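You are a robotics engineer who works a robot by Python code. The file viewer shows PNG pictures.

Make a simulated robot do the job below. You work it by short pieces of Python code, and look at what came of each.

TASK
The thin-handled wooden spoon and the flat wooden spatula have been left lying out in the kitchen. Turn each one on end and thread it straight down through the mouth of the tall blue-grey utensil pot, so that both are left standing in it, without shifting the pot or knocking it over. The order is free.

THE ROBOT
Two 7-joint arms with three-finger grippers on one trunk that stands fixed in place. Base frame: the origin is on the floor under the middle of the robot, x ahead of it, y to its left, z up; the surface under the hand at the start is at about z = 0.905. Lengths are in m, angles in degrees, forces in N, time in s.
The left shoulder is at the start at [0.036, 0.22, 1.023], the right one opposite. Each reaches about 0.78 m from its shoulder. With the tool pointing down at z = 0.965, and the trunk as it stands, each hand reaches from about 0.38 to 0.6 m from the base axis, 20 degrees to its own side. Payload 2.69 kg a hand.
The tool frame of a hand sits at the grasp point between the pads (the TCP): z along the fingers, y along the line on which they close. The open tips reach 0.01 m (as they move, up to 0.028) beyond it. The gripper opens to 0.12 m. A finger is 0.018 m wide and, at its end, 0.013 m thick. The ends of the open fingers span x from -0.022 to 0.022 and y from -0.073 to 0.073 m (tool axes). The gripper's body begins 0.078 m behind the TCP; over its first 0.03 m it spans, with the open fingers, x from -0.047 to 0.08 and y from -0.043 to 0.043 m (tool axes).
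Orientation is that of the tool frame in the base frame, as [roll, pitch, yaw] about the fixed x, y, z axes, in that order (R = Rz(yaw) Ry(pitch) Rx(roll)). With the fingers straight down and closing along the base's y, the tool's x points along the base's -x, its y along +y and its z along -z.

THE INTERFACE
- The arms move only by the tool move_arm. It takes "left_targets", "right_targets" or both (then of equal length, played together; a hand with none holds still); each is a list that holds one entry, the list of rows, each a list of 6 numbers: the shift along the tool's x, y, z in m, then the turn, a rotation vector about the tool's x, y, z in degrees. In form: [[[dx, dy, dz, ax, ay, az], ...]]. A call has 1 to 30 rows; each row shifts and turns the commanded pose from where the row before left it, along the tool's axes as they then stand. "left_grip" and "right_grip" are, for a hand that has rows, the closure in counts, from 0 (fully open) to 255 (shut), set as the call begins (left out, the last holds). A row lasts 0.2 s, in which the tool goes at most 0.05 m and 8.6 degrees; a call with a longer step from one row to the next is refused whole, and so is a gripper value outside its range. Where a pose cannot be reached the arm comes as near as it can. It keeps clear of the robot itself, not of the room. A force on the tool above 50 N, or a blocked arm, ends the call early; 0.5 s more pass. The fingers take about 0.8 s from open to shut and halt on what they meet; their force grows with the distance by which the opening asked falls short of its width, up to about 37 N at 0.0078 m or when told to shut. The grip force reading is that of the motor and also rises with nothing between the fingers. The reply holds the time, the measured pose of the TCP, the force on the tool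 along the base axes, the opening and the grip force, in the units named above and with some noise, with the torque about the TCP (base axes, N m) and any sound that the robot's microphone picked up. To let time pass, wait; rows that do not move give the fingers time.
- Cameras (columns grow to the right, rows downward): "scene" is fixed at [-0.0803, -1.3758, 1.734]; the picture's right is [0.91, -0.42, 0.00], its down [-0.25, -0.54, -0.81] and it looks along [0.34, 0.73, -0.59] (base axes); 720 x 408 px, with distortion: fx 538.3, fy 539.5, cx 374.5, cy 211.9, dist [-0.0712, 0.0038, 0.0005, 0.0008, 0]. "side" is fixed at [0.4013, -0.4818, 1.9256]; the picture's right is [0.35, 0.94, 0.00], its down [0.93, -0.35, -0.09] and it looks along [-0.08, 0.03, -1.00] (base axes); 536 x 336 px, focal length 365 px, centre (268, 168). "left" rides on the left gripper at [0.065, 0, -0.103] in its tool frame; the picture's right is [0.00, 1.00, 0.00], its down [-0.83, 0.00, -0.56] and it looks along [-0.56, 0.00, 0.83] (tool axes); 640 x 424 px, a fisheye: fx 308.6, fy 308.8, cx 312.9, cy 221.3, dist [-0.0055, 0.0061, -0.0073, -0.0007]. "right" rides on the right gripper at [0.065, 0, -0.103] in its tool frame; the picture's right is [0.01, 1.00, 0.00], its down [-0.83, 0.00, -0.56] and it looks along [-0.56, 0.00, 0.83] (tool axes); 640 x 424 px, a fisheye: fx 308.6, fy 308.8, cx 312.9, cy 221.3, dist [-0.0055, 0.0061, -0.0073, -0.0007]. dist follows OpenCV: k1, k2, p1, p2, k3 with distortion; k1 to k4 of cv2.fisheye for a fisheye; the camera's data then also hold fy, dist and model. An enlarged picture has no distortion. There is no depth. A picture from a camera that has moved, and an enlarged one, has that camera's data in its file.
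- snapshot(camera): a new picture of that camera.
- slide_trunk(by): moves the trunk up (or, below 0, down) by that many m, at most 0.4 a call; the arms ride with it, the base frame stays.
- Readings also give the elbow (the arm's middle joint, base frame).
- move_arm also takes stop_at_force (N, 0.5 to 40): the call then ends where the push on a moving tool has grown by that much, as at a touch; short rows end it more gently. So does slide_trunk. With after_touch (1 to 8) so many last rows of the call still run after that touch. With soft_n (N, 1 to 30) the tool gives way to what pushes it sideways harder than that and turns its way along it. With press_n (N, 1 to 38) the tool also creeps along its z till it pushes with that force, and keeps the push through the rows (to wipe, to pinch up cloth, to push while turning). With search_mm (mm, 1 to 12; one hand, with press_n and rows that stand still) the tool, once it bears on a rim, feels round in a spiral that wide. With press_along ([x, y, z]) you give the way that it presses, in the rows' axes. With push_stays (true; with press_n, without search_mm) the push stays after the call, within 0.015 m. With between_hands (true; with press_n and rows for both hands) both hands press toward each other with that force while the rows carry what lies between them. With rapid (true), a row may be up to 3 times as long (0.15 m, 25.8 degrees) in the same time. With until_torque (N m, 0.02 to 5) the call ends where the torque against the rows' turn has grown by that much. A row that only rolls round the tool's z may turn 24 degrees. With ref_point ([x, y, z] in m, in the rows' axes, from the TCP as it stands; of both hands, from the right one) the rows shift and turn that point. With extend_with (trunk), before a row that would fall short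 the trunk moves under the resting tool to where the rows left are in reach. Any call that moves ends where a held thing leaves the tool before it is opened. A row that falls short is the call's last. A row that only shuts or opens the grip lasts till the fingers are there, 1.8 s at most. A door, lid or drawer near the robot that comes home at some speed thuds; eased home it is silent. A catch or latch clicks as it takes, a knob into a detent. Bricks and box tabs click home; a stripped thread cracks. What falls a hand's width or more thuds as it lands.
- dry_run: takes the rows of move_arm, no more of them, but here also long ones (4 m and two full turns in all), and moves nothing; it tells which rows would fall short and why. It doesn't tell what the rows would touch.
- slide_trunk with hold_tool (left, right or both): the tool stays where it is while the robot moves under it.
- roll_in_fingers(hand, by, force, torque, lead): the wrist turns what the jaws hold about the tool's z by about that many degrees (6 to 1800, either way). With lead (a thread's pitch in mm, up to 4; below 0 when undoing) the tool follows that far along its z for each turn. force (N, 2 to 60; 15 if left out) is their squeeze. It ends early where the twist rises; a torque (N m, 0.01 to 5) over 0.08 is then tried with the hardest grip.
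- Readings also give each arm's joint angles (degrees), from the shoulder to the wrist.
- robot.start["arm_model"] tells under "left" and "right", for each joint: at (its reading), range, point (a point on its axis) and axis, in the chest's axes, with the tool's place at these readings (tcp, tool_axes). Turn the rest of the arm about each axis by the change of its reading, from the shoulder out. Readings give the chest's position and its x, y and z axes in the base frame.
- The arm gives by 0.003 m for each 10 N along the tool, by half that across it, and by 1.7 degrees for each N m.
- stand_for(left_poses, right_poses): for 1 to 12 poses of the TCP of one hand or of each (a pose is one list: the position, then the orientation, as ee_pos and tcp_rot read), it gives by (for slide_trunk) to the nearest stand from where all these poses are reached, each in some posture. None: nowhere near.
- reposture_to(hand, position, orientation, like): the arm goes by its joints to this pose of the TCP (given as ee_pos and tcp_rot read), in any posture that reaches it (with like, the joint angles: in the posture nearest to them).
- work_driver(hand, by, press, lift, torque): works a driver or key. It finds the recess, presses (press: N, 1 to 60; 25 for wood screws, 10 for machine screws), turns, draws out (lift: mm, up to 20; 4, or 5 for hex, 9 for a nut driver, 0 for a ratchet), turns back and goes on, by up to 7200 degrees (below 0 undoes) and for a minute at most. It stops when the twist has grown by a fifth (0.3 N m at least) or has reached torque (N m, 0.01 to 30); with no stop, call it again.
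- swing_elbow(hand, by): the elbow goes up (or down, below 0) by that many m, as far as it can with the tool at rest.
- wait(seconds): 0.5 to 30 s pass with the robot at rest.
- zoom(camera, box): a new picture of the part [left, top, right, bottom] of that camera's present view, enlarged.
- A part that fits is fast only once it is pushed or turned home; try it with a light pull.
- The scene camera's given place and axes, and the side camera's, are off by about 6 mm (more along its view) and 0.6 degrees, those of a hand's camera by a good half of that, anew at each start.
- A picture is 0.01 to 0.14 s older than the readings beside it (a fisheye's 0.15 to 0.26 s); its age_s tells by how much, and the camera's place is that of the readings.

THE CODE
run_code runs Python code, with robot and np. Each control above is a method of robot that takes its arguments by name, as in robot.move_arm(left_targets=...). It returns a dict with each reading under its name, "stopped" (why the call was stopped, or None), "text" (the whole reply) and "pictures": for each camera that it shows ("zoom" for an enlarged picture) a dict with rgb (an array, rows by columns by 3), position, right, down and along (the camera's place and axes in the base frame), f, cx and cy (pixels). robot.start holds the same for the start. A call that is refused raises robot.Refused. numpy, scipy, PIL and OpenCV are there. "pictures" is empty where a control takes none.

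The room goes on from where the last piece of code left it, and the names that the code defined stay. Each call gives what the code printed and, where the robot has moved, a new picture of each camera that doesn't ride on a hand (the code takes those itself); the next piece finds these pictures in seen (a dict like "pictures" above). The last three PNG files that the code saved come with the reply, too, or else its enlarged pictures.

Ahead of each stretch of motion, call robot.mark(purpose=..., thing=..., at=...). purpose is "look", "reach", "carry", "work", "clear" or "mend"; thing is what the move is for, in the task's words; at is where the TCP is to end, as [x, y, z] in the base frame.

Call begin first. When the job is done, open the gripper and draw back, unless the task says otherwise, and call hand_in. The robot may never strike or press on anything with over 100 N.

Request:
begin()

```text
The code runs in /workdir/runs/start0.
time_s: 0.0
left_ee_pos: [0.2784, -0.0404, 1.1006]
left_tcp_rot: [-179.9, -0.1, -180.0]
left_force: [-0.6, -0.3, 0.1]
left_wrist_torque: [-0.01, 0.0, 0.01]
left_grip_width: 0.1198
left_grasp_force: 0.1
left_joint angles: [169.6, 3.4, 78.1, 80.6, -30.3, -95.0, 73.4]
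left_elbow: [0.1897, 0.208, 1.2715]
right_ee_pos: [0.3223, -0.3398, 1.1671]
right_tcp_rot: [180.0, 0.0, -180.0]
right_force: [0.0, 0.6, -0.1]
right_wrist_torque: [0.0, -0.01, 0.03]
right_grip_width: 0.12
right_grasp_force: 0.0
right_joint angles: [169.6, -20.4, -77.0, 74.9, 37.2, -112.7, -59.0]
right_elbow: [0.184, -0.142, 1.2657]
trunk travel left (down, up): [-0.388, 0.05]
chest position: [0.0181, -0.0, 1.029]
chest axes: [[0.9412, 0.0004, -0.3378], [-0.0004, 1.0, 0.0], [0.3378, 0.0001, 0.9412]]
at 0 s; pictures: scene, side
```

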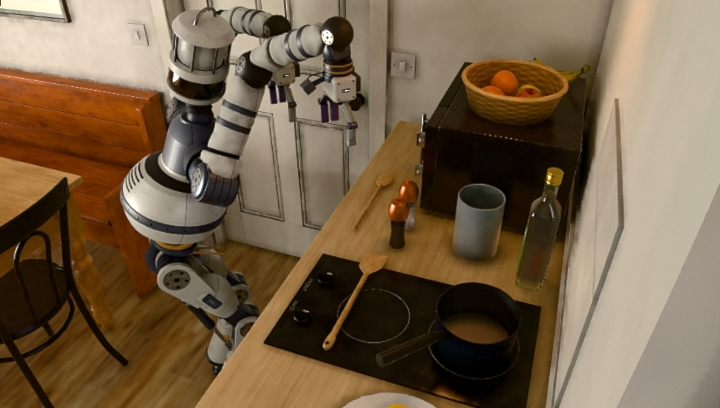

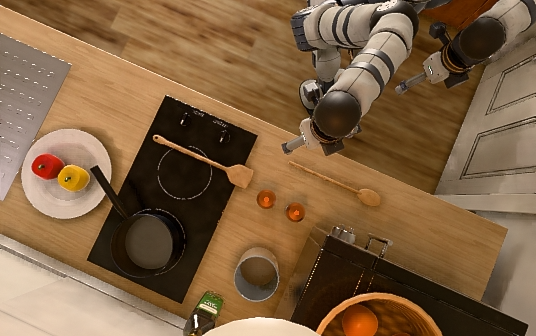

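```python
from PIL import Image
import cv2
print(robot.start.keys())
for k,v in robot.start['pictures'].items():
    print(k,{a:b for a,b in v.items() if a!='rgb'})
print(robot.start['arm_model'])
def save(p,name):
    Image.fromarray(np.asarray(p['rgb']).astype(np.uint8)).save(name)
z1=robot.zoom(camera='side',box=[140,110,280,210])
z2=robot.zoom(camera='side',box=[270,135,400,225])
z3=robot.zoom(camera='side',box=[200,220,330,320])
for i,z in enumerate([z1,z2,z3]):
    print({a:b for a,b in z['pictures']['zoom'].items() if a!='rgb'}, z['pictures']['zoom']['rgb'].shape)
    save(z['pictures']['zoom'],f'z{i}.png')
```

```text
dict_keys(['stopped', 'text', 'time_s', 'left_ee_pos', 'left_tcp_rot', 'left_force', 'left_wrist_torque', 'left_grip_width', 'left_grasp_force', 'left_joint angles', 'left_elbow', 'right_ee_pos', 'right_tcp_rot', 'right_force', 'right_wrist_torque', 'right_grip_width', 'right_grasp_force', 'right_joint angles', 'right_elbow', 'trunk travel left (down, up)', 'chest position', 'chest axes', 'pictures', 'arm_model'])
scene {'position': array([-0.0803, -1.3758,  1.734 ]), 'right': array([ 0.906 , -0.4232,  0.    ]), 'down': array([-0.2503, -0.5358, -0.8064]), 'along': array([ 0.3413,  0.7306, -0.5914]), 'f': 538.3, 'cx': 374.5, 'cy': 211.9, 'fy': 539.5, 'dist': array([-0.0712,  0.0038,  0.0005,  0.0008,  0.    ]), 'model': 'radial', 'age_s': 0.098}
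right {'position': array([ 0.2571, -0.3402,  1.2713]), 'right': array([-4.1e-03,  1.0e+00,  7.0e-04]), 'down': array([0.8306, 0.003 , 0.5567]), 'along': array([ 0.5567,  0.0029, -0.8307]), 'f': 308.6, 'cx': 312.9, 'cy': 221.3, 'fy': 308.8, 'dist': array([-0.0055,  0.0061, -0.0073, -0.0007]), 'model': 'fisheye', 'age_s': 0.176}
left {'position': array([ 0.2141, -0.0404,  1.2016]), 'right': array([3.2e-03, 1.0e+00, 6.0e-04]), 'down': array([ 0.8311, -0.003 ,  0.5562]), 'along': array([ 0.5561, -0.0013, -0.8311]), 'f': 308.6, 'cx': 312.9, 'cy': 221.3, 'fy': 308.8, 'dist': array([-0.0055,  0.0061, -0.0073, -0.0007]), 'model': 'fisheye', 'age_s': 0.242}
side {'position': array([ 0.4013, -0.4818,  1.9256]), 'right': array([0.3519, 0.936 , 0.    ]), 'down': array([ 0.9326, -0.3506, -0.0861]), 'along': array([-0.0806,  0.0303, -0.9963]), 'f': 364.6, 'cx': 268.0, 'cy': 168.0, 'age_s': 0.106}
{'left': {'at': [169.6, 3.39, 78.11, 80.64, -30.28, -94.96, 73.38], 'range': [[-66.0, 170.0], [-23.0, 147.0], [-147.0, 147.0], [2.0, 144.0], [-164.0, 164.0], [-115.0, 115.0], [-172.0, 172.0]], 'point': [[0.02, 0.1542, 0.0], [0.02, 0.2202, 0.0], [0.0358, 0.2254, 0.0858], [0.0785, 0.2098, 0.2865], [0.1032, 0.1338, 0.3292], [0.147, -0.0406, 0.3619], [0.1656, -0.0406, 0.3102]], 'axis': [[0.0, -1.0, 0.0], [-0.9836, 0.0, 0.1806], [-0.1803, -0.0591, -0.9818], [0.9602, 0.2058, -0.1887], [-0.2396, 0.9542, -0.179], [-0.9014, -0.2871, -0.324], [-0.3385, 0.0008, 0.941]], 'slides': [False, False, False, False, False, False, False], 'tcp': [0.2216, -0.0408, 0.1545], 'tool_axes': [[-0.941, -0.0012, -0.3385], [-0.0009, 1.0, -0.0012], [0.3385, -0.0008, -0.941]]}, 'right': {'at': [169.6, -20.43, -77.0, 74.86, 37.17, -112.73, -58.98], 'range': [[-66.0, 170.0], [-23.0, 147.0], [-147.0, 147.0], [2.0, 144.0], [-164.0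, 164.0], [-115.0, 115.0], [-172.0, 172.0]], 'point': [[0.02, -0.1542, 0.0], [0.02, -0.2202, 0.0], [0.0348, -0.1897, 0.0805], [0.0773, -0.1444, 0.2767], [0.1071, -0.1961, 0.3448], [0.165, -0.3406, 0.4407], [0.1836, -0.3406, 0.3889]], 'axis': [[0.0, -1.0, 0.0], [0.9836, 0.0, -0.1806], [0.1692, 0.349, 0.9217], [0.9442, 0.2108, -0.2532], [0.317, -0.7902, 0.5244], [-0.8064, -0.5156, -0.2895], [0.3379, 0.0, -0.9412]], 'slides': [False, False, False, False, False, False, False], 'tcp': [0.2395, -0.3406, 0.2333], 'tool_axes': [[-0.9412, -0.0003, -0.3379], [-0.0003, 1.0, -0.0001], [0.3379, 0.0, -0.9412]]}}
{'position': array([ 0.4013, -0.4818,  1.9256]), 'right': array([0.3519, 0.936 , 0.    ]), 'down': array([ 0.9326, -0.3506, -0.0861]), 'along': array([-0.0806,  0.0303, -0.9963]), 'f': 1225.0, 'cx': 462.9, 'cy': 194.9, 'age_s': 0.106} (336, 536, 3)
{'position': array([ 0.4013, -0.4818,  1.9256]), 'right': array([0.3519, 0.936 , 0.    ]), 'down': array([ 0.9326, -0.3506, -0.0861]), 'along': array([-0.0806,  0.0303, -0.9963]), 'f': 1361.1, 'cx': 17.9, 'cy': 123.2, 'age_s': 0.106} (336, 536, 3)
{'position': array([ 0.4013, -0.4818,  1.9256]), 'right': array([0.3519, 0.936 , 0.    ]), 'down': array([ 0.9326, -0.3506, -0.0861]), 'along': array([-0.0806,  0.0303, -0.9963]), 'f': 1225.0, 'cx': 278.1, 'cy': -174.7, 'age_s': 0.106} (336, 536, 3)
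at 0 s; pictures: z0.png, z1.png, z2.png
```

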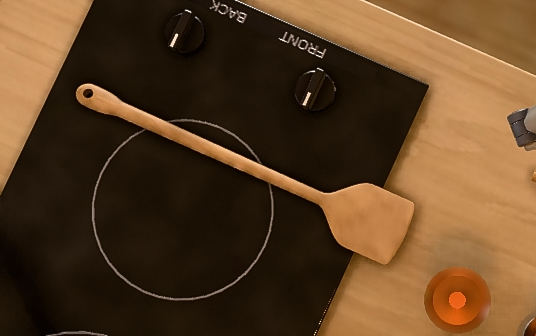

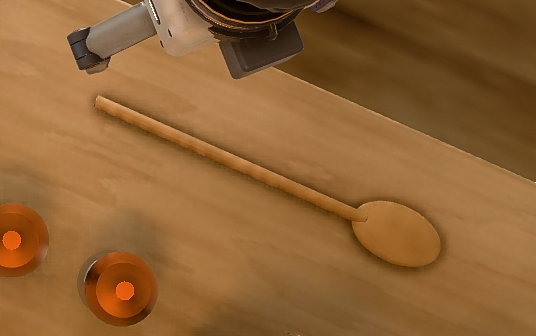

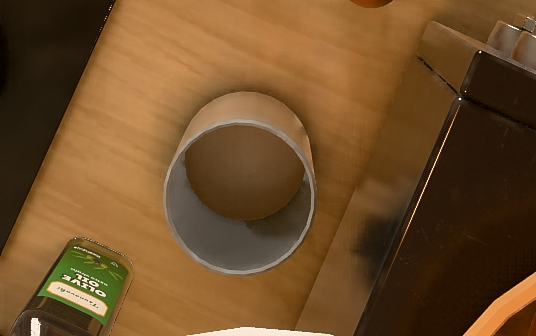

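```python
S=[z1['pictures']['zoom'],z2['pictures']['zoom'],z3['pictures']['zoom']]
c1=robot.zoom(camera='scene',box=[280,235,460,365])['pictures']['zoom']
c2=robot.zoom(camera='scene',box=[320,160,480,260])['pictures']['zoom']
c3=robot.zoom(camera='scene',box=[410,150,600,300])['pictures']['zoom']
C=[c1,c2,c3]
for i,z in enumerate(C):
    print({a:b for a,b in z.items() if a!='rgb'}, z['rgb'].shape)
    save(z,f'c{i}.png')
```

```text
{'position': array([-0.0803, -1.3758,  1.734 ]), 'right': array([ 0.906 , -0.4232,  0.    ]), 'down': array([-0.2503, -0.5358, -0.8064]), 'along': array([ 0.3413,  0.7306, -0.5914]), 'f': 1692.2, 'cx': 374.4, 'cy': -72.6, 'age_s': 0.098} (411, 720, 3)
{'position': array([-0.0803, -1.3758,  1.734 ]), 'right': array([ 0.906 , -0.4232,  0.    ]), 'down': array([-0.2503, -0.5358, -0.8064]), 'along': array([ 0.3413,  0.7306, -0.5914]), 'f': 2213.1, 'cx': 254.6, 'cy': 213.4, 'age_s': 0.098} (411, 720, 3)
{'position': array([-0.0803, -1.3758,  1.734 ]), 'right': array([ 0.906 , -0.4232,  0.    ]), 'down': array([-0.2503, -0.5358, -0.8064]), 'along': array([ 0.3413,  0.7306, -0.5914]), 'f': 1459.6, 'cx': 1.9, 'cy': 169.9, 'age_s': 0.098} (411, 720, 3)
at 0 s; pictures: c0.png, c1.png, c2.png
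```

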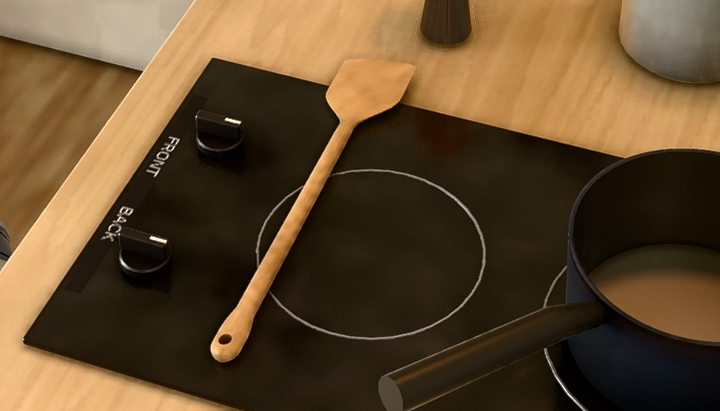

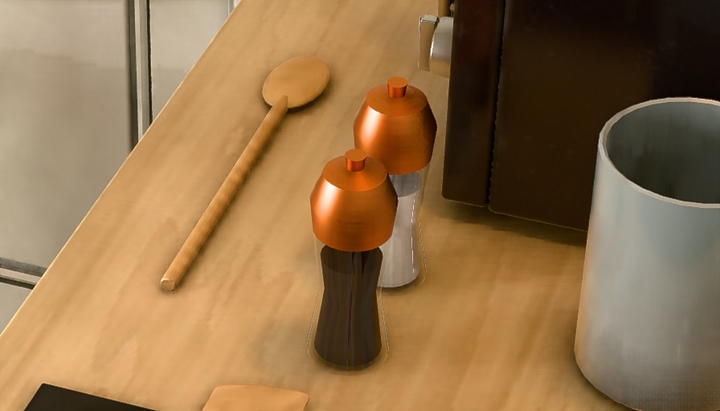

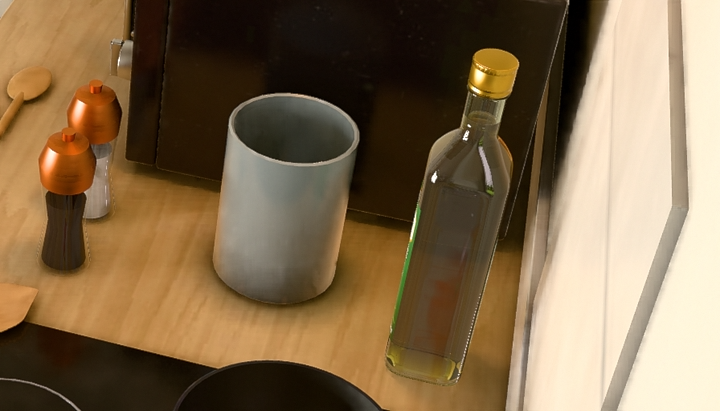

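```python
save(robot.start['pictures']['left'],'l.png');save(robot.start['pictures']['right'],'r.png')
```

```text
at 0 s; pictures: l.png, r.png
```

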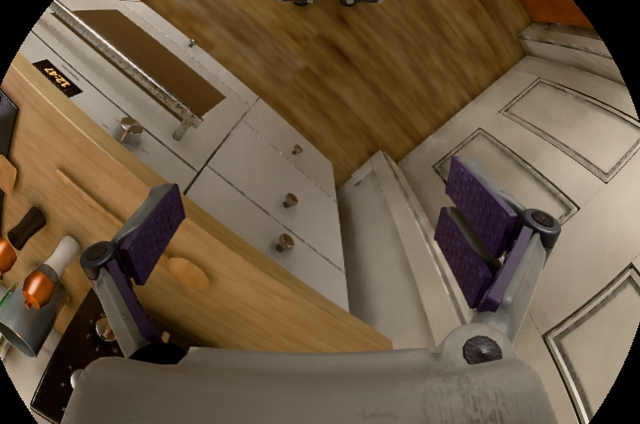

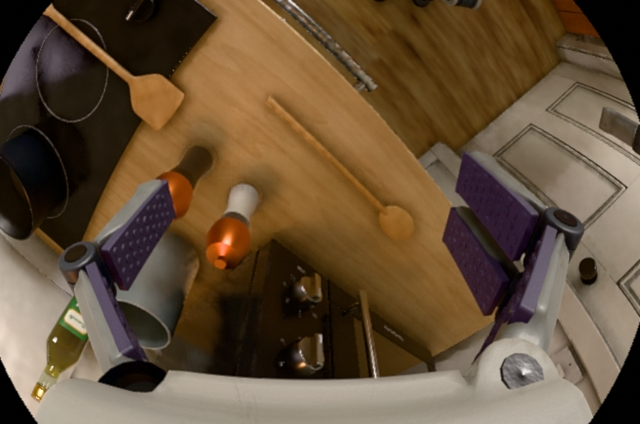

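```python
from scipy.spatial.transform import Rotation as Rot
np.set_printoptions(precision=4,suppress=True)
def ray(p,uv):
    u,v=uv
    fx=p['f'];fy=p.get('fy',fx)
    if 'dist' in p and p.get('dist') is not None:
        K=np.array([[fx,0,p['cx']],[0,fy,p['cy']],[0,0,1]])
        pts=np.array([[[u,v]]],float)
        if p['model']=='fisheye': x,y=cv2.fisheye.undistortPoints(pts,K,np.array(p['dist']))[0,0]
        else: x,y=cv2.undistortPoints(pts,K,np.array(p['dist']))[0,0]
    else:
        x=(u-p['cx'])/fx;y=(v-p['cy'])/fy
    d=np.array(p['right'])*x+np.array(p['down'])*y+np.array(p['along'])
    return np.array(p['position']),d/np.linalg.norm(d)
def tri(*obs):
    A=np.zeros((3,3));b=np.zeros(3);rs=[]
    for p,uv in obs:
        o,d=ray(p,uv);M=np.eye(3)-np.outer(d,d);A+=M;b+=M@o;rs.append((o,M))
    X=np.linalg.solve(A,b)
    return X,[round(float(np.linalg.norm(M@(X-o))),4) for o,M in rs]
def onz(p,uv,z):
    o,d=ray(p,uv);return o+d*(z-o[2])/d[2]
def proj(p,X):
    X=np.atleast_2d(X)-np.array(p['position'])
    c=np.stack([X@p['right'],X@p['down'],X@p['along']],1)
    fx=p['f'];fy=p.get('fy',fx)
    K=np.array([[fx,0,p['cx']],[0,fy,p['cy']],[0,0,1]])
    if p.get('dist') is not None:
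        if p['model']=='fisheye': return cv2.fisheye.projectPoints(c[None].astype(float),np.zeros(3),np.zeros(3),K,np.array(p['dist']))[0][0]
        return cv2.projectPoints(c,np.zeros(3),np.zeros(3),K,np.array(p['dist']))[0][:,0]
    return np.stack([c[:,0]/c[:,2]*fx+p['cx'],c[:,1]/c[:,2]*fy+p['cy']],1)
R0=robot.start['pictures']['right'];L0=robot.start['pictures']['left'];SC=robot.start['pictures']['scene'];SD=robot.start['pictures']['side']
print('hole',tri((S[0],(88,93)),(C[0],(224,339))))
print('corner1',tri((S[0],(414,203)),(C[0],(345,59))), tri((S[0],(414,203)),(C[0],(345,59)),(R0,(184,95))))
print('corner2',tri((S[0],(387,264)),(C[0],(416,65))), tri((S[0],(387,264)),(C[0],(416,65)),(R0,(158,130))))
print('neck',tri((S[0],(325,201)),(C[0],(347,123))), tri((S[0],(325,201)),(C[0],(347,123)),(R0,(131,80))))
print('hob corner',tri((S[0],(429,86)),(C[0],(212,58))), tri((S[0],(429,86)),(C[0],(212,58)),(R0,(217,16))))
print('spoon end',tri((S[1],(98,102)),(C[1],(167,285))), tri((S[1],(98,102)),(C[1],(167,285)),(R0,(270,101)),(L0,(58,172))))
print('spoon neck',tri((S[1],(362,217)),(C[1],(283,101))), tri((S[1],(362,217)),(C[1],(283,101)),(R0,(384,210))))
print('spoon bowl',tri((S[1],(396,234)),(C[1],(296,82))),tri((S[1],(396,234)),(C[1],(296,82)),(R0,(396,222)),(L0,(187,272))))
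print('pot rim',tri((S[2],(240,197)),(C[2],(293,128))))
print('mill1',tri((S[1],(11,240)),(C[1],(356,154))))
print('mill2',tri((S[1],(125,291)),(C[1],(397,81))),tri((S[1],(125,291)),(C[1],(397,81)),(R0,(220,264))))
print('bottle top',tri((SD,(194,333)),(C[2],(495,59))))
```

```text
hole (array([ 0.1286, -0.7132,  0.9151]), [0.0012, 0.0012])
corner1 (array([ 0.3097, -0.491 ,  0.9023]), [0.0009, 0.0009]) (array([ 0.311 , -0.4942,  0.9077]), [0.0029, 0.0041, 0.005])
corner2 (array([ 0.3501, -0.5294,  0.9118]), [0.0009, 0.0009]) (array([ 0.3507, -0.5328,  0.9181]), [0.0032, 0.0043, 0.0049])
neck (array([ 0.2814, -0.5596,  0.9058]), [0.0018, 0.0018]) (array([ 0.2818, -0.5636,  0.9129]), [0.0042, 0.0047, 0.0049])
hob corner (array([ 0.2206, -0.4445,  0.8994]), [0.001, 0.001]) (array([ 0.2209, -0.4472,  0.9027]), [0.0025, 0.0022, 0.0027])
spoon end (array([ 0.3234, -0.3874,  0.8974]), [0.0011, 0.0011]) (array([ 0.3275, -0.3891,  0.9014]), [0.0029, 0.0062, 0.0044, 0.0048])
spoon neck (array([ 0.4756, -0.2326,  0.8976]), [0.0003, 0.0003]) (array([ 0.4767, -0.2367,  0.9041]), [0.0027, 0.0048, 0.006])
spoon bowl (array([ 0.496 , -0.2126,  0.8957]), [0.001, 0.001]) (array([ 0.4968, -0.2173,  0.9043]), [0.002, 0.0064, 0.0058, 0.0011])
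pot rim (array([ 0.565 , -0.5717,  1.043 ]), [0.0017, 0.0017])
mill1 (array([ 0.3985, -0.4855,  1.0346]), [0.0008, 0.0008])
mill2 (array([ 0.4554, -0.4275,  1.0333]), [0.001, 0.001]) (array([ 0.4558, -0.4312,  1.0418]), [0.0027, 0.0064, 0.0064])
bottle top (array([ 0.6046, -0.7175,  1.1794]), [0.01, 0.01])
at 0 s; pictures: none, as the robot has not moved
```

```python
g=robot.zoom(camera='scene',box=[250,10,400,160])['pictures']['zoom'];save(g,'g.png')
r1=robot.zoom(camera='right',box=[220,80,460,250])['pictures']['zoom'];save(r1,'r1.png')
r2=robot.zoom(camera='right',box=[30,0,250,150])['pictures']['zoom'];save(r2,'r2.png')
for z in (g,r1,r2): print({a:b for a,b in z.items() if a!='rgb'}, z['rgb'].shape)
```

```text
{'position': array([-0.0803, -1.3758,  1.734 ]), 'right': array([ 0.906 , -0.4232,  0.    ]), 'down': array([-0.2503, -0.5358, -0.8064]), 'along': array([ 0.3413,  0.7306, -0.5914]), 'f': 1450.4, 'cx': 495.6, 'cy': 551.0, 'age_s': 0.098} (411, 720, 3)
{'position': array([ 0.2571, -0.3402,  1.2713]), 'right': array([-0.0041,  1.    ,  0.0007]), 'down': array([0.8306, 0.003 , 0.5567]), 'along': array([ 0.5567,  0.0029, -0.8307]), 'f': 712.7, 'cx': 239.3, 'cy': 476.2, 'age_s': 0.176} (640, 640, 3)
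{'position': array([ 0.2571, -0.3402,  1.2713]), 'right': array([-0.0041,  1.    ,  0.0007]), 'down': array([0.8306, 0.003 , 0.5567]), 'along': array([ 0.5567,  0.0029, -0.8307]), 'f': 330.9, 'cx': 709.4, 'cy': 709.4, 'age_s': 0.176} (640, 640, 3)
at 0 s; pictures: g.png, r1.png, r2.png
```

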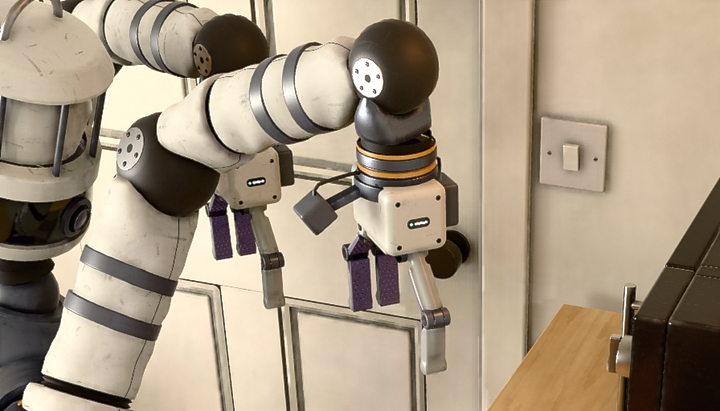

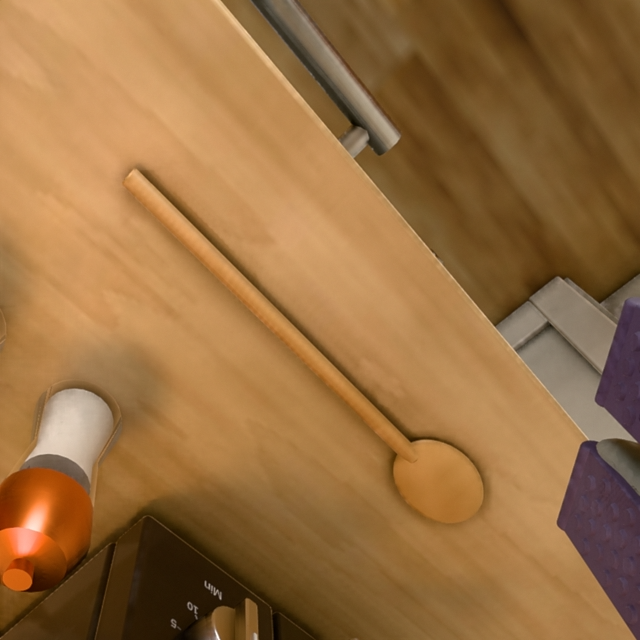

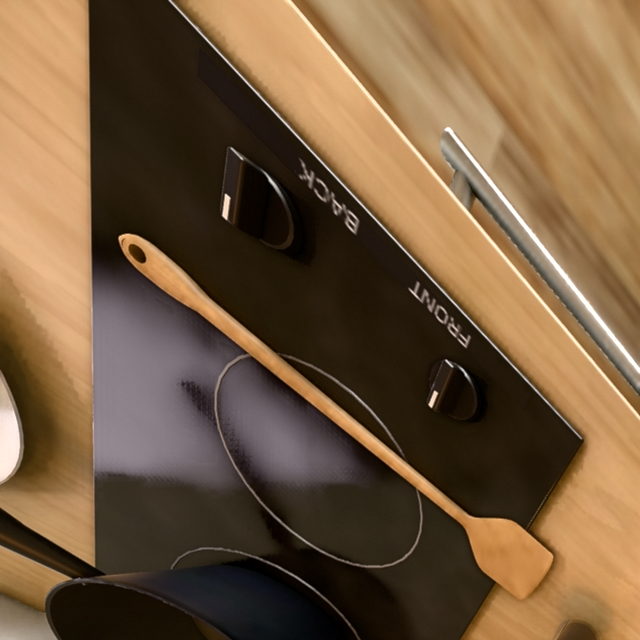

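```python
from scipy.optimize import least_squares
def corr(p,e):
    q=dict(p);B=np.stack([p['right'],p['down'],p['along']],1)
    B2=B@Rot.from_rotvec(e[3:]).as_matrix()
    q['position']=np.array(p['position'])+B@e[:3];q['right'],q['down'],q['along']=B2.T
    return q
OBS={
'hole':[('side',S[0],(88,93)),('scene',C[0],(224,339)),('right',r2,(137,253))],
'c1':[('side',S[0],(414,203)),('scene',C[0],(345,59)),('right',r2,(554,555))],
'c2':[('side',S[0],(387,264)),('scene',C[0],(416,65)),('right',r2,(521,600))],
'neck':[('side',S[0],(325,201)),('scene',C[0],(347,123)),('right',r2,(468,522))],
'hob':[('side',S[0],(429,86)),('scene',C[0],(212,58)),('right',r2,(583,437))],
'knobF':[('side',S[0],(306,103)),('scene',C[0],(233,122)),('right',r2,(433,399))],
'knobB':[('side',S[0],(174,41)),('scene',C[0],(158,240)),('right',r2,(226,207))],
'sp_end':[('side',S[1],(97,102)),('scene',C[1],(167,285)),('right',r1,(130,177)),('left',L0,(58,172))],
'sp_neck':[('side',S[1],(366,218)),('scene',C[1],(284,97)),('right',r1,(414,458))],
'sp_bowl':[('side',S[1],(396,234)),('scene',C[1],(296,82)),('right',r1,(438,481))],
'mill2':[('side',S[1],(125,291)),('scene',C[1],(397,81)),('right',r1,(16,579))],
'mill1':[('side',S[1],(11,240)),('scene',C[1],(356,154))],
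'rim':[('side',S[2],(240,197)),('scene',C[2],(293,128))],
}
KNOWN=[('scene',g,(434,370),(0.3223,-0.4063,1.1571)),('scene',g,(363,310),(0.3093,-0.2798,1.1571)),('scene',g,(390,304),(0.3353,-0.2798,1.1571)),('scene',g,(275,305),(0.2784,-0.1069,1.0906))]
cams=['scene','side','right','left']
def BA(OBS,KNOWN,ZP={}):
    names=list(OBS)
    X0=np.array([tri(*[(p,uv) for c,p,uv in OBS[n]])[0] for n in names])
    sig={'scene':[.005,.005,.008]+[np.radians(.5)]*3,'side':[.005,.005,.008]+[np.radians(.5)]*3,'right':[.003]*3+[np.radians(.3)]*3,'left':[.003]*3+[np.radians(.3)]*3}
    def res(v):
        E={c:v[6*i:6*i+6] for i,c in enumerate(cams)};X=v[24:].reshape(-1,3);r=[]
        for c in cams: r+=list(E[c]/sig[c])
        for n,x in zip(names,X):
            for c,p,uv in OBS[n]: r+=list((proj(corr(p,E[c]),x)[0]-uv)/1.5)
            if n in ZP: r.append((x[2]-ZP[n][0])/ZP[n][1])
        for c,p,uv,x in KNOWN: r+=list((proj(corr(p,E[c]),np.array(x))[0]-uv)/3)
        return np.array(r)
    s=least_squares(res,np.r_[np.zeros(24),X0.ravel()])
    E={c:s.x[6*i:6*i+6] for i,c in enumerate(cams)};X=dict(zip(names,s.x[24:].reshape(-1,3)))
    print('cost',s.cost,len(s.fun))
    for c in cams: print(c,E[c][:3],np.degrees(E[c][3:]))
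    for n in names: print(n,X[n])
    return E,X
E,X=BA(OBS,KNOWN)
E,X=BA(OBS,KNOWN,{'sp_end':(0.9105,0.003)})
```

```text
cost 8.802877658528098 108
scene [ 0.0004 -0.0003 -0.0028] [ 0.3356  0.2538 -0.17  ]
side [-0.0013  0.0015 -0.0035] [-0.1021  0.0747  0.2939]
right [ 0.0008 -0.0012  0.0054] [ 0.0825  0.0489 -0.1157]
left [-0.0018 -0.0001 -0.002 ] [ 0.0286 -0.2212 -0.0157]
hole [ 0.1337 -0.713   0.9214]
c1 [ 0.3146 -0.4922  0.9114]
c2 [ 0.3547 -0.5313  0.9219]
neck [ 0.286  -0.5613  0.9157]
hob [ 0.2251 -0.4459  0.9086]
knobF [ 0.2058 -0.5454  0.9337]
knobB [ 0.1209 -0.6296  0.9343]
sp_end [ 0.3286 -0.3903  0.908 ]
sp_neck [ 0.4818 -0.2353  0.9123]
sp_bowl [ 0.5004 -0.2175  0.909 ]
mill2 [ 0.4591 -0.4306  1.0442]
mill1 [ 0.4025 -0.4876  1.0443]
rim [ 0.5676 -0.5743  1.0537]
cost 8.994710498872736 109
scene [ 0.0003 -0.0004 -0.0015] [ 0.3493  0.2501 -0.1725]
side [-0.0013  0.0014 -0.0027] [-0.0957  0.0601  0.2885]
right [ 0.0005 -0.0011  0.0051] [ 0.0785  0.0351 -0.1234]
left [-0.0021  0.0001 -0.0024] [ 0.0233 -0.2565 -0.0291]
hole [ 0.1338 -0.7129  0.9223]
c1 [ 0.3145 -0.4924  0.9122]
c2 [ 0.3545 -0.5314  0.9227]
neck [ 0.2859 -0.5614  0.9166]
hob [ 0.2251 -0.4462  0.9095]
knobF [ 0.2058 -0.5456  0.9345]
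knobB [ 0.121  -0.6296  0.9351]
sp_end [ 0.3284 -0.3907  0.9091]
sp_neck [ 0.4813 -0.2359  0.9132]
sp_bowl [ 0.4998 -0.2182  0.91  ]
mill2 [ 0.4587 -0.4308  1.0449]
mill1 [ 0.4022 -0.4878  1.0449]
rim [ 0.567  -0.5743  1.0543]
at 0 s; pictures: none, as the robot has not moved
```

```python
m1=robot.zoom(camera='side',box=[290,200,450,300])['pictures']['zoom'];save(m1,'m1.png')
m2=robot.zoom(camera='scene',box=[370,50,620,230])['pictures']['zoom'];save(m2,'m2.png')
m3=robot.zoom(camera='side',box=[70,160,350,336])['pictures']['zoom'];save(m3,'m3.png')
cs=lambda p:corr(p,E['side']);cc=lambda p:corr(p,E['scene']);cr=lambda p:corr(p,E['right'])
for uv in [(164,197),(316,197),(240,119),(240,275),(168,197),(312,197)]:
    print(uv,onz(cs(S[2]),uv,1.0543),np.linalg.norm(onz(cs(S[2]),uv,1.0543)-X['rim']))
print('base',onz(cs(S[2]),(246,92),0.91),np.linalg.norm((onz(cs(S[2]),(246,92),0.91)-X['rim'])[:2]))
print('floor edge',onz(cs(S[2]),(244,220),0.912),np.linalg.norm((onz(cs(S[2]),(244,220),0.912)-X['rim'])[:2]))
print('spoon tip',onz(cs(S[1]),(439,252),0.91), 'spat end',onz(cs(S[0]),(76,89),0.92))
```

```text
(164, 197) [ 0.5483 -0.624   1.0543] 0.05306276151270256
(316, 197) [ 0.5861 -0.5249  1.0543] 0.05302456496583556
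(240, 119) [ 0.5171 -0.5555  1.0543] 0.05339495192580526
(240, 275) [ 0.6167 -0.5932  1.0543] 0.05314796714738716
(168, 197) [ 0.5492 -0.6214  1.0543] 0.05027121837288882
(312, 197) [ 0.5851 -0.5275  1.0543] 0.05023261521295403
base [ 0.5174 -0.555   0.91  ] 0.05322470088763514
floor edge [ 0.6122 -0.5926  0.912 ] 0.04874308851145256
spoon tip [ 0.5238 -0.1936  0.91  ] spat end [ 0.1254 -0.7217  0.92  ]
at 0 s; pictures: m1.png, m2.png, m3.png
```

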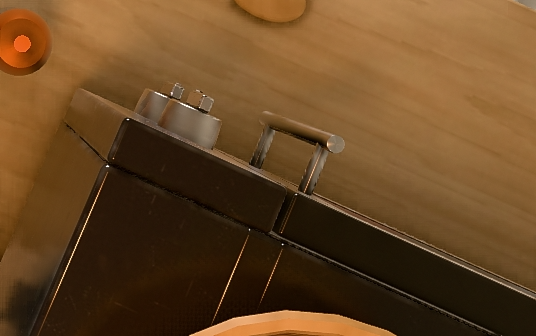

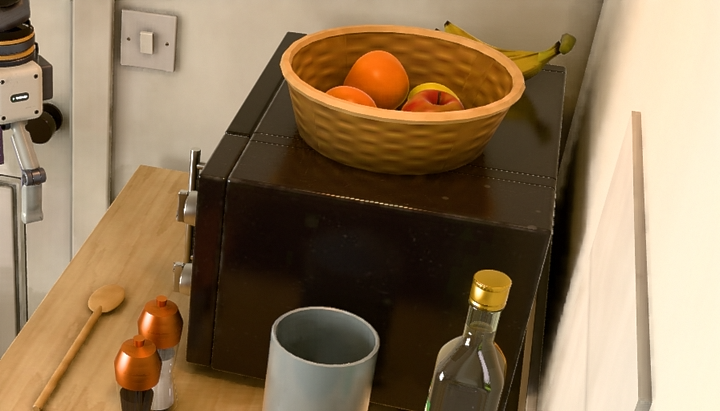

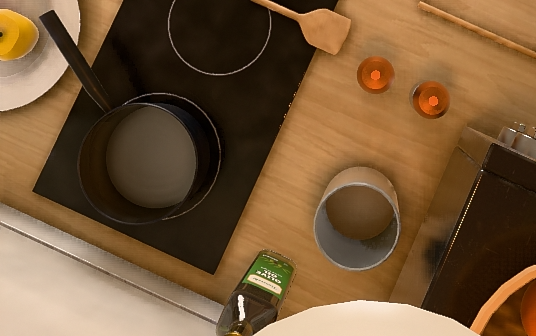

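```python
print('mw top corner',tri((cs(m1),(124,118)),(cc(m2),(199,178))))
print('mw bottom corner',tri((cs(m1),(79,88)),(cc(m2),(187,362))))
print('mw handle top',tri((cs(m1),(336,143)),(cc(m2),(196,150))))
print('mw back top', onz(cc(m2),(552,231),1.16))
print('mw far top', onz(cc(m2),(288,32),1.16))
print('basket rim', tri((cs(SD),(378,353)),(cc(m2),(402,72))))
print('bottle base', onz(cc(C[2]),(424,362),0.91), 'top', [onz(cc(C[2]),(495,59),z) for z in (1.17,1.19,1.21)])
print('pan handle end',tri((cs(m3),(46,14)),(cc(C[0]),(390,392))))
print('pan rim',tri((cs(m3),(138,163)),(cc(SC),(478,313))))
print('wall base', onz(cs(m3),(0,215),0.905),onz(cs(m3),(215,318),0.905))
print('counter edge', onz(cs(S[1]),(280,70),0.905),onz(cs(S[1]),(535,183),0.905))
print('white thing',[onz(cs(m3),(365,301),z) for z in (1.3,1.5,1.6,1.7,1.8)])
AM=robot.start['arm_model']['right']
def chestT(st):
    T=np.eye(4);T[:3,:3]=np.array(st['chest axes']).T;T[:3,3]=st['chest position'];return T
def FK(q,Tc):
    T=Tc.copy();pts=[]
    for i in range(7):
        a=np.array(AM['axis'][i]);a/=np.linalg.norm(a);p=np.array(AM['point'][i])
        pts.append(T[:3,:3]@p+T[:3,3])
        M=np.eye(4);M[:3,:3]=Rot.from_rotvec(a*np.radians(q[i]-AM['at'][i])).as_matrix();M[:3,3]=p-M[:3,:3]@p
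        T=T@M
    return T[:3,:3]@np.array(AM['tcp'])+T[:3,3],T[:3,:3]@np.array(AM['tool_axes']).T,np.array(pts)
Tc=chestT(robot.start)
print(FK(robot.start['right_joint angles'],Tc))
```

```text
mw top corner (array([ 0.517 , -0.3948,  1.1572]), [0.0, 0.0])
mw bottom corner (array([ 0.5174, -0.3933,  0.9192]), [0.0009, 0.0009])
mw handle top (array([ 0.5874, -0.2673,  1.1197]), [0.0005, 0.0005])
mw back top [ 0.7702 -0.6403  1.16  ]
mw far top [ 0.8316 -0.0786  1.16  ]
basket rim (array([ 0.7466, -0.4001,  1.2345]), [0.01, 0.01])
bottle base [ 0.6072 -0.7336  0.91  ] top [array([ 0.6448, -0.6973,  1.17  ]), array([ 0.6191, -0.7214,  1.19  ]), array([ 0.5934, -0.7454,  1.21  ])]
pan handle end (array([ 0.1739, -0.8621,  1.0199]), [0.0002, 0.0002])
pan rim (array([ 0.3984, -0.8231,  0.9919]), [0.0001, 0.0001])
wall base [ 0.3968 -1.0644  0.905 ] [ 0.6424 -0.8239  0.905 ]
counter edge [ 0.3546 -0.2523  0.905 ] [ 0.5024 -0.105   0.905 ]
white thing [array([ 0.583, -0.565,  1.3  ]), array([ 0.5255, -0.5391,  1.5   ]), array([ 0.4968, -0.5261,  1.6   ]), array([ 0.468 , -0.5132,  1.7   ]), array([ 0.4393, -0.5002,  1.8   ])]
(array([ 0.3225, -0.3407,  1.1675]), array([[-1.    , -0.0006,  0.0006],
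       [-0.0006,  1.    ,  0.0009],
       [-0.0006,  0.0008, -1.    ]]), array([[ 0.037 , -0.1542,  1.0222],
       [ 0.037 , -0.2202,  1.0222],
       [ 0.0781, -0.1897,  1.093 ],
       [ 0.1844, -0.1445,  1.2634],
       [ 0.2354, -0.1963,  1.3173],
       [ 0.3223, -0.3409,  1.3879],
       [ 0.3224, -0.3408,  1.3328]]))
at 0 s; pictures: none, as the robot has not moved
```

```python
for z in (1.2,1.3,1.4,1.45,1.5,1.6,1.7):
    print(z,proj(cc(SC),onz(cs(m3),(365,301),z)))
w1=robot.zoom(camera='side',box=[160,260,360,336])['pictures']['zoom'];save(w1,'w1.png')
w2=robot.zoom(camera='scene',box=[400,0,720,190])['pictures']['zoom'];save(w2,'w2.png')
w3=robot.zoom(camera='side',box=[260,0,460,170])['pictures']['zoom'];save(w3,'w3.png')
```

```text
1.2 [[508.2972 135.6682]]
1.3 [[500.0305  91.5359]]
1.4 [[490.7094  42.6747]]
1.45 [[485.6008  16.2901]]
1.5 [[480.1625 -11.4972]]
1.6 [[468.1929 -71.579 ]]
1.7 [[ 454.58   -138.1312]]
at 0 s; pictures: w1.png, w2.png, w3.png
```

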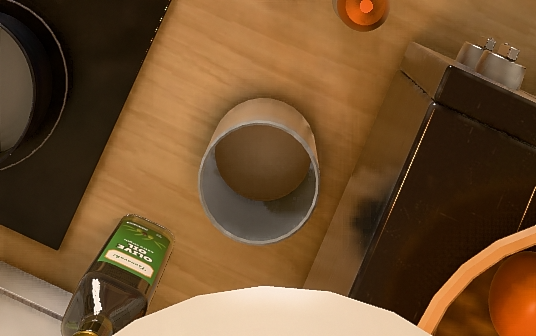

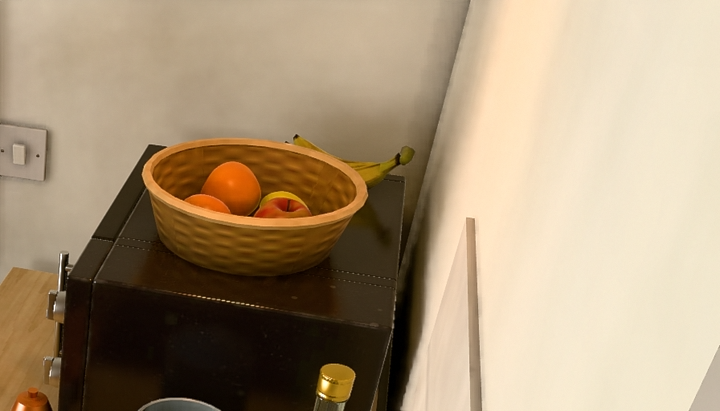

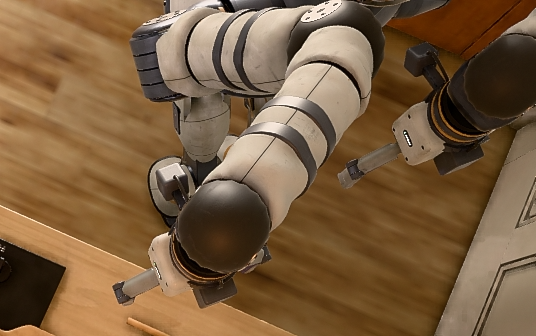

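```python
from scipy.spatial.transform import Slerp
def Rz(a): return Rot.from_euler('z',a,degrees=True)
def ori(head,pitch,flip=False):
    # head: azimuth toward which the hand points when level; pitch 0 = straight down, 90 = level; tool x up when level
    h=np.radians(head);p=np.radians(pitch);d=np.array([np.cos(h),np.sin(h),0]);up=np.array([0,0,1.])
    z=d*np.sin(p)-up*np.cos(p);x=d*np.cos(p)+up*np.sin(p)
    if flip:x=-x
    return Rot.from_matrix(np.stack([x,np.cross(z,x),z],1))
def pose(st): return np.array(st['right_ee_pos']),Rot.from_euler('xyz',st['right_tcp_rot'],degrees=True)
def rows_of(start,poses):
    p,R=start;out=[]
    for p2,R2 in poses:
        out.append([float(v) for v in np.r_[R.inv().apply(np.array(p2)-p),(R.inv()*R2).as_rotvec(degrees=True)]]);p,R=np.array(p2),R2
    return out
st=robot.start
POT=X['rim'].copy()
spat_end=np.array([0.1254,-0.7217,0.917]);spat_d=X['neck']-X['hole'];spat_d[2]=0;spat_d/=np.linalg.norm(spat_d)
spoon_d=X['sp_neck']-X['sp_end'];spoon_d[2]=0;spoon_d/=np.linalg.norm(spoon_d)
G1=spat_end+0.198*spat_d;G1[2]=0.938;G2=X['sp_end']+0.186*spoon_d;G2[2]=0.933
print(G1,G2,np.degrees(np.arctan2(spat_d[1],spat_d[0])),np.degrees(np.arctan2(spoon_d[1],spoon_d[0])))
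up=np.array([0,0,1.])
for flip in (False,True):
  for hd in (5,):
    P=[((pose(st)[0]+G1+.06*up)/2,ori(112 if not flip else 22,0,flip)),(G1+.06*up,ori(45,0,flip)),(G1,ori(45,0,flip)),(G1+.12*up,ori(45,0,flip)),
       ([0.40,-0.58,1.22],ori(25,50,flip)),([0.52,-0.56,1.285],ori(hd,90,flip)),([0.52,-0.56,1.108],ori(hd,90,flip)),([0.57,-0.59,1.105],ori(-10,72,flip)),([0.48,-0.57,1.17],ori(0,65,flip)),
       ([0.42,-0.40,1.15],ori(30,25,flip)),(G2+.08*up,ori(45,0,flip)),(G2,ori(45,0,flip)),(G2+.18*up,ori(45,0,flip)),([0.46,-0.42,1.26],ori(25,50,flip)),([0.52,-0.59,1.275],ori(hd,90,flip)),([0.52,-0.59,1.097],ori(hd,90,flip))]
    r=robot.dry_run(right_targets=[rows_of(pose(st),P)])
    print(flip,hd,r['text'], r.keys())
```

```text
[ 0.2657 -0.582   0.938 ] [ 0.4592 -0.2584  0.933 ] 44.88385877913868 45.33226092993849
False 5 right hand would fall short: row 5, 6, 11 (row 5: joint 1, 6 at its end (1 is at the shoulder); short by 0.105 m and 26.0 degrees; another posture of the arm reaches the last pose; with extend_with the robot looks for a place from which the rows are in reach) dict_keys(['stopped', 'text', 'right hand would fall short', 'pictures'])
True 5 right hand would fall short: row 5, 6, 11 (row 5: joint 1, 6 at its end (1 is at the shoulder); short by 0.106 m and 27.0 degrees; another posture of the arm reaches the last pose; with extend_with the robot looks for a place from which the rows are in reach) dict_keys(['stopped', 'text', 'right hand would fall short', 'pictures'])
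at 0 s; pictures: scene, side
```

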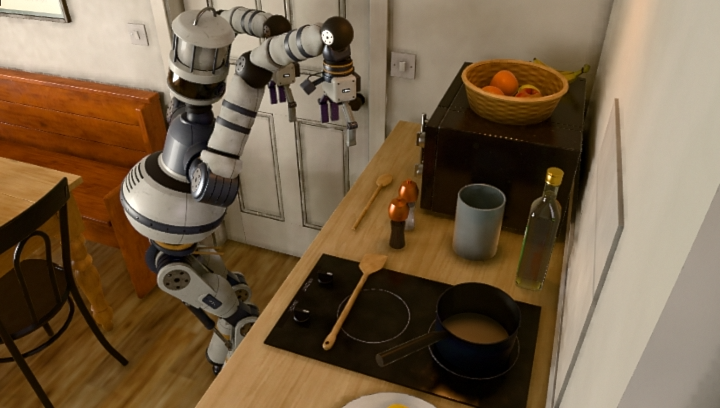

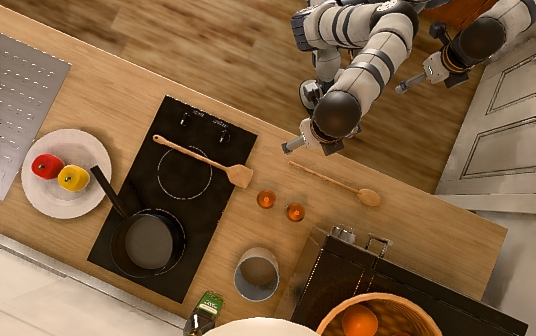

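```python
RNG=np.array(AM['range'])
AX=np.array(AM['axis']);AX/=np.linalg.norm(AX,axis=1)[:,None];PT=np.array(AM['point']);AT=np.array(AM['at'])
TA=Rot.from_matrix(np.array(AM['tool_axes']).T).as_matrix();TP=np.array(AM['tcp'])
def rod(a,t):
    K=np.array([[0,-a[2],a[1]],[a[2],0,-a[0]],[-a[1],a[0],0]]);return np.eye(3)+np.sin(t)*K+(1-np.cos(t))*K@K
def FKJ(q,Tc):
    R=Tc[:3,:3].copy();t=Tc[:3,3].copy();pts=[];axs=[]
    for i in range(7):
        pts.append(R@PT[i]+t);axs.append(R@AX[i])
        M=rod(AX[i],np.radians(q[i]-AT[i]));t=t+R@(PT[i]-M@PT[i]);R=R@M
    p=R@TP+t;pts=np.array(pts);axs=np.array(axs)
    return p,R@TA,pts,np.vstack([np.cross(axs,p-pts).T,axs.T])
def IK(q,p,R,Tc,it=60,lim=True,ez=None):
    q=np.array(q,float)
    for k in range(it):
        p0,R0_,pts,J=FKJ(q,Tc)
        e=np.r_[np.array(p)-p0,0.2*(R*Rot.from_matrix(R0_).inv()).as_rotvec()];J=J.copy();J[3:]*=0.2
        if np.linalg.norm(e)<1e-4:break
        free=np.ones(7,bool)
        for _ in range(3):
            Jf=J*free;dq=np.degrees(Jf.T@np.linalg.solve(Jf@Jf.T+1e-5*np.eye(6),e))
            bad=lim&(((q>=RNG[:,1]-0.5)&(dq>0))|((q<=RNG[:,0]+0.5)&(dq<0)))
            if not bad.any():break
            free&=~bad
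        dq*=min(1,10/np.abs(dq).max());q=q+dq
        if lim:q=np.clip(q,RNG[:,0]+.4,RNG[:,1]-.4)
    return q,np.linalg.norm(e),pts
def sweep(q,p,R,Tc,n=40,step=8):
    q,e,pts=IK(q,p,R,Tc,200,False);out=[];prev=None
    for k in range(n):
        J=FKJ(q,Tc)[3];nv=np.linalg.svd(J)[2][-1]
        if prev is not None and nv@prev<0:nv=-nv
        if prev is None and nv[0]>0:nv=-nv
        prev=nv;out.append((q.copy(),pts[3].copy(),e))
        q,e,pts=IK(q+step*nv,p,R,Tc,30,False)
    return out
np.set_printoptions(precision=3,suppress=True,linewidth=160)
q0=np.array(robot.start['right_joint angles'])
for nm,p,R in [('G1',G1,ori(45,0)),('G2',G2,ori(45,0)),('high5',[0.52,-0.56,1.285],ori(5,90)),('low5',[0.52,-0.56,1.108],ori(5,90)),('high-35',[0.53,-0.55,1.33],ori(-35,90)),('low-35',[0.53,-0.55,1.16],ori(-35,90))]:
    print(nm)
    qq=q0.copy();qq[6]+=135
    for q,el,e in sweep(qq,p,R,Tc,14,25):
        print('  ',np.round(q),el,round(e,4),'OK' if ((q>RNG[:,0])&(q<RNG[:,1])).all() else '')
```

```text
G1
   [158.  15. -74.  86.  38. -72.  50.] [ 0.225 -0.322  1.222] 0.0 OK
   [146.  13. -85.  86.  53. -80.  41.] [ 0.261 -0.313  1.186] 0.0 OK
   [134.  13. -96.  86.  66. -91.  35.] [ 0.288 -0.313  1.14 ] 0.0 OK
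   [ 122.   15. -107.   86.   79. -104.   31.] [ 0.303 -0.323  1.088] 0.0001 OK
   [ 110.   20. -117.   86.   92. -117.   30.] [ 0.302 -0.343  1.037] 0.0001 
   [  99.   26. -127.   86.  106. -130.   32.] [ 0.287 -0.369  0.993] 0.0001 
   [  90.   33. -134.   86.  122. -140.   38.] [ 0.263 -0.396  0.962] 0.0 
   [  83.   39. -140.   86.  140. -147.   49.] [ 0.237 -0.419  0.944] 0.0 
   [  77.   45. -144.   86.  158. -151.   61.] [ 0.212 -0.438  0.936] 0.0 
   [  72.   50. -148.   86.  177. -152.   75.] [ 0.189 -0.454  0.933] 0.0001 
   [  66.   55. -150.   86.  196. -152.   89.] [ 0.166 -0.468  0.935] 0.0 
   [  60.   61. -153.   86.  215. -148.  103.] [ 0.139 -0.482  0.941] 0.0001 
   [  52.   69. -155.   86.  233. -142.  114.] [ 0.109 -0.496  0.956] 0.0 
   [  39.   76. -152.   86.  247. -134.  120.] [ 0.079 -0.506  0.978] 0.0 
G2
   [145. -33. -63.  88.  61. -86.  89.] [ 0.255 -0.081  1.158] 0.0 
   [134. -36. -80.  88.  71. -95.  85.] [ 0.268 -0.07   1.119] 0.0 
   [ 122.  -37.  -97.   88.   80. -105.   82.] [ 0.281 -0.069  1.079] 0.0 
   [ 111.  -34. -114.   88.   90. -115.   81.] [ 0.292 -0.079  1.039] 0.0001 
   [ 101.  -29. -130.   88.  101. -126.   82.] [ 0.302 -0.099  1.001] 0.0 
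   [  94.  -21. -145.   88.  114. -136.   87.] [ 0.31  -0.129  0.969] 0.0 
   [  89.  -14. -156.   88.  130. -144.   95.] [ 0.314 -0.163  0.947] 0.0 
   [  87.   -6. -165.   88.  147. -149.  106.] [ 0.315 -0.195  0.934] 0.0 
   [  85.    0. -173.   88.  165. -152.  119.] [ 0.314 -0.224  0.928] 0.0 
   [  85.    6. -179.   88.  184. -153.  133.] [ 0.312 -0.251  0.927] 0.0001 
   [  85.   12. -186.   88.  203. -151.  147.] [ 0.308 -0.278  0.93 ] 0.0001 
   [  87.   19. -194.   88.  221. -147.  159.] [ 0.303 -0.308  0.938] 0.0001 
   [  90.   27. -205.   88.  237. -141.  169.] [ 0.295 -0.34   0.955] 0.0 
   [  95.   35. -218.   88.  252. -132.  175.] [ 0.284 -0.371  0.981] 0.0 
high5
   [173.  21. -61.  58. 104. -67.  91.] [ 0.169 -0.345  1.251] 0.0 
   [164.  17. -76.  58. 119. -76.  95.] [ 0.201 -0.333  1.237] 0.0 OK
   [155.  16. -90.  58. 135. -84. 101.] [ 0.229 -0.328  1.215] 0.0 OK
   [ 146.   17. -104.   58.  150.  -89.  108.] [ 0.252 -0.332  1.187] 0.0 OK
   [ 137.   20. -117.   58.  167.  -93.  117.] [ 0.266 -0.344  1.156] 0.0 
   [ 130.   25. -131.   58.  183.  -94.  126.] [ 0.271 -0.363  1.126] 0.0 
   [ 123.   31. -144.   58.  200.  -92.  135.] [ 0.266 -0.386  1.099] 0.0 
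   [ 118.   39. -158.   58.  216.  -87.  144.] [ 0.251 -0.412  1.079] 0.0 
   [ 115.   47. -172.   58.  231.  -81.  151.] [ 0.228 -0.437  1.067] 0.0 
   [ 115.   56. -188.   58.  246.  -73.  155.] [ 0.202 -0.458  1.064] 0.0 
   [ 119.   63. -205.   58.  258.  -66.  158.] [ 0.175 -0.473  1.07 ] 0.0 
   [ 127.   68. -224.   58.  269.  -59.  159.] [ 0.154 -0.482  1.079] 0.0 
   [ 138.   71. -243.   58.  278.  -54.  159.] [ 0.138 -0.486  1.09 ] 0.0 
   [ 150.   72. -263.   58.  287.  -50.  157.] [ 0.125 -0.488  1.101] 0.0001 
low5
   [168.  26. -52.  84. 115. -71.  56.] [ 0.184 -0.367  1.228] 0.0001 OK
   [157.  19. -63.  84. 127. -83.  63.] [ 0.228 -0.339  1.209] 0.0 OK
   [145.  15. -74.  84. 141. -92.  72.] [ 0.266 -0.32   1.175] 0.0 OK
   [133.  12. -85.  84. 154. -99.  82.] [ 0.293 -0.31   1.132] 0.0 OK
   [ 122.   12.  -95.   84.  169. -103.   94.] [ 0.308 -0.31   1.084] 0.0 
   [ 111.   14. -106.   84.  184. -103.  106.] [ 0.312 -0.319  1.036] 0.0 
   [ 100.   18. -116.   84.  199. -101.  118.] [ 0.303 -0.336  0.989] 0.0 
   [  89.   24. -126.   84.  214.  -95.  129.] [ 0.283 -0.361  0.949] 0.0 
   [  79.   32. -135.   84.  227.  -87.  139.] [ 0.25  -0.393  0.919] 0.0 
   [  69.   42. -144.   84.  240.  -76.  147.] [ 0.208 -0.427  0.905] 0.0 
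   [  59.   53. -152.   84.  252.  -63.  153.] [ 0.161 -0.46   0.909] 0.0 
   [  49.   64. -158.   84.  265.  -50.  156.] [ 0.117 -0.487  0.932] 0.0001 
   [  37.   75. -161.   84.  278.  -38.  156.] [ 0.083 -0.504  0.967] 0.0 
   [  24.   82. -156.   84.  289.  -30.  152.] [ 0.065 -0.51   0.995] 0.0 
high-35
   [161. -10. -80.  73. 109. -33. 116.] [ 0.225 -0.199  1.246] 0.0 OK
   [150. -10. -97.  73. 118. -43. 123.] [ 0.257 -0.198  1.214] 0.0 OK
   [ 140.   -7. -113.   73.  127.  -53.  131.] [ 0.284 -0.209  1.179] 0.0 OK
   [ 131.   -2. -129.   73.  136.  -61.  140.] [ 0.303 -0.233  1.144] 0.0 OK
   [ 123.    6. -144.   73.  147.  -68.  150.] [ 0.311 -0.268  1.113] 0.0 OK
   [ 118.   16. -159.   73.  158.  -74.  161.] [ 0.308 -0.309  1.089] 0.0 
   [ 115.   26. -173.   73.  170.  -77.  173.] [ 0.293 -0.352  1.076] 0.0 
   [ 116.   37. -188.   73.  182.  -78.  184.] [ 0.269 -0.391  1.074] 0.0 
   [ 119.   46. -205.   73.  193.  -76.  195.] [ 0.241 -0.421  1.082] 0.0 
   [ 127.   53. -223.   73.  203.  -73.  204.] [ 0.213 -0.441  1.097] 0.0 
   [ 137.   58. -242.   73.  210.  -70.  212.] [ 0.189 -0.453  1.115] 0.0 
   [ 149.   60. -261.   73.  217.  -66.  218.] [ 0.167 -0.457  1.133] 0.0 
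   [ 161.   60. -281.   73.  223.  -62.  224.] [ 0.148 -0.457  1.153] 0.0 
   [ 173.   57. -300.   73.  229.  -57.  229.] [ 0.13  -0.452  1.174] 0.0 
low-35
   [150. -15. -71. 102. 157. -43.  72.] [ 0.264 -0.171  1.201] 0.0 OK
   [138. -17. -85. 102. 155. -48.  88.] [ 0.29  -0.16   1.156] 0.0 OK
   [126. -17. -99. 102. 155. -53. 103.] [ 0.312 -0.162  1.105] 0.0 OK
   [ 113.  -13. -113.  102.  156.  -59.  117.] [ 0.325 -0.177  1.051] 0.0 OK
   [ 102.   -7. -127.  102.  160.  -64.  132.] [ 0.328 -0.207  0.999] 0.0 OK
   [  92.    2. -140.  102.  164.  -69.  147.] [ 0.32  -0.251  0.954] 0.0 
   [  84.   14. -151.  102.  170.  -72.  163.] [ 0.299 -0.304  0.923] 0.0 
   [  78.   27. -162.  102.  177.  -74.  178.] [ 0.268 -0.36   0.91 ] 0.0 
   [  74.   41. -172.  102.  184.  -73.  194.] [ 0.23  -0.413  0.918] 0.0 
   [  73.   55. -184.  102.  190.  -72.  210.] [ 0.191 -0.456  0.944] 0.0 
   [  78.   66. -198.  102.  195.  -69.  223.] [ 0.158 -0.483  0.978] 0.0 
   [  88.   73. -215.  102.  198.  -66.  232.] [ 0.138 -0.494  1.007] 0.0 
   [ 103.   77. -234.  102.  200.  -64.  238.] [ 0.126 -0.499  1.028] 0.0 
   [ 118.   79. -253.  102.  201.  -63.  242.] [ 0.118 -0.501  1.043] 0.0001
at 0 s; pictures: none, as the robot has not moved
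```

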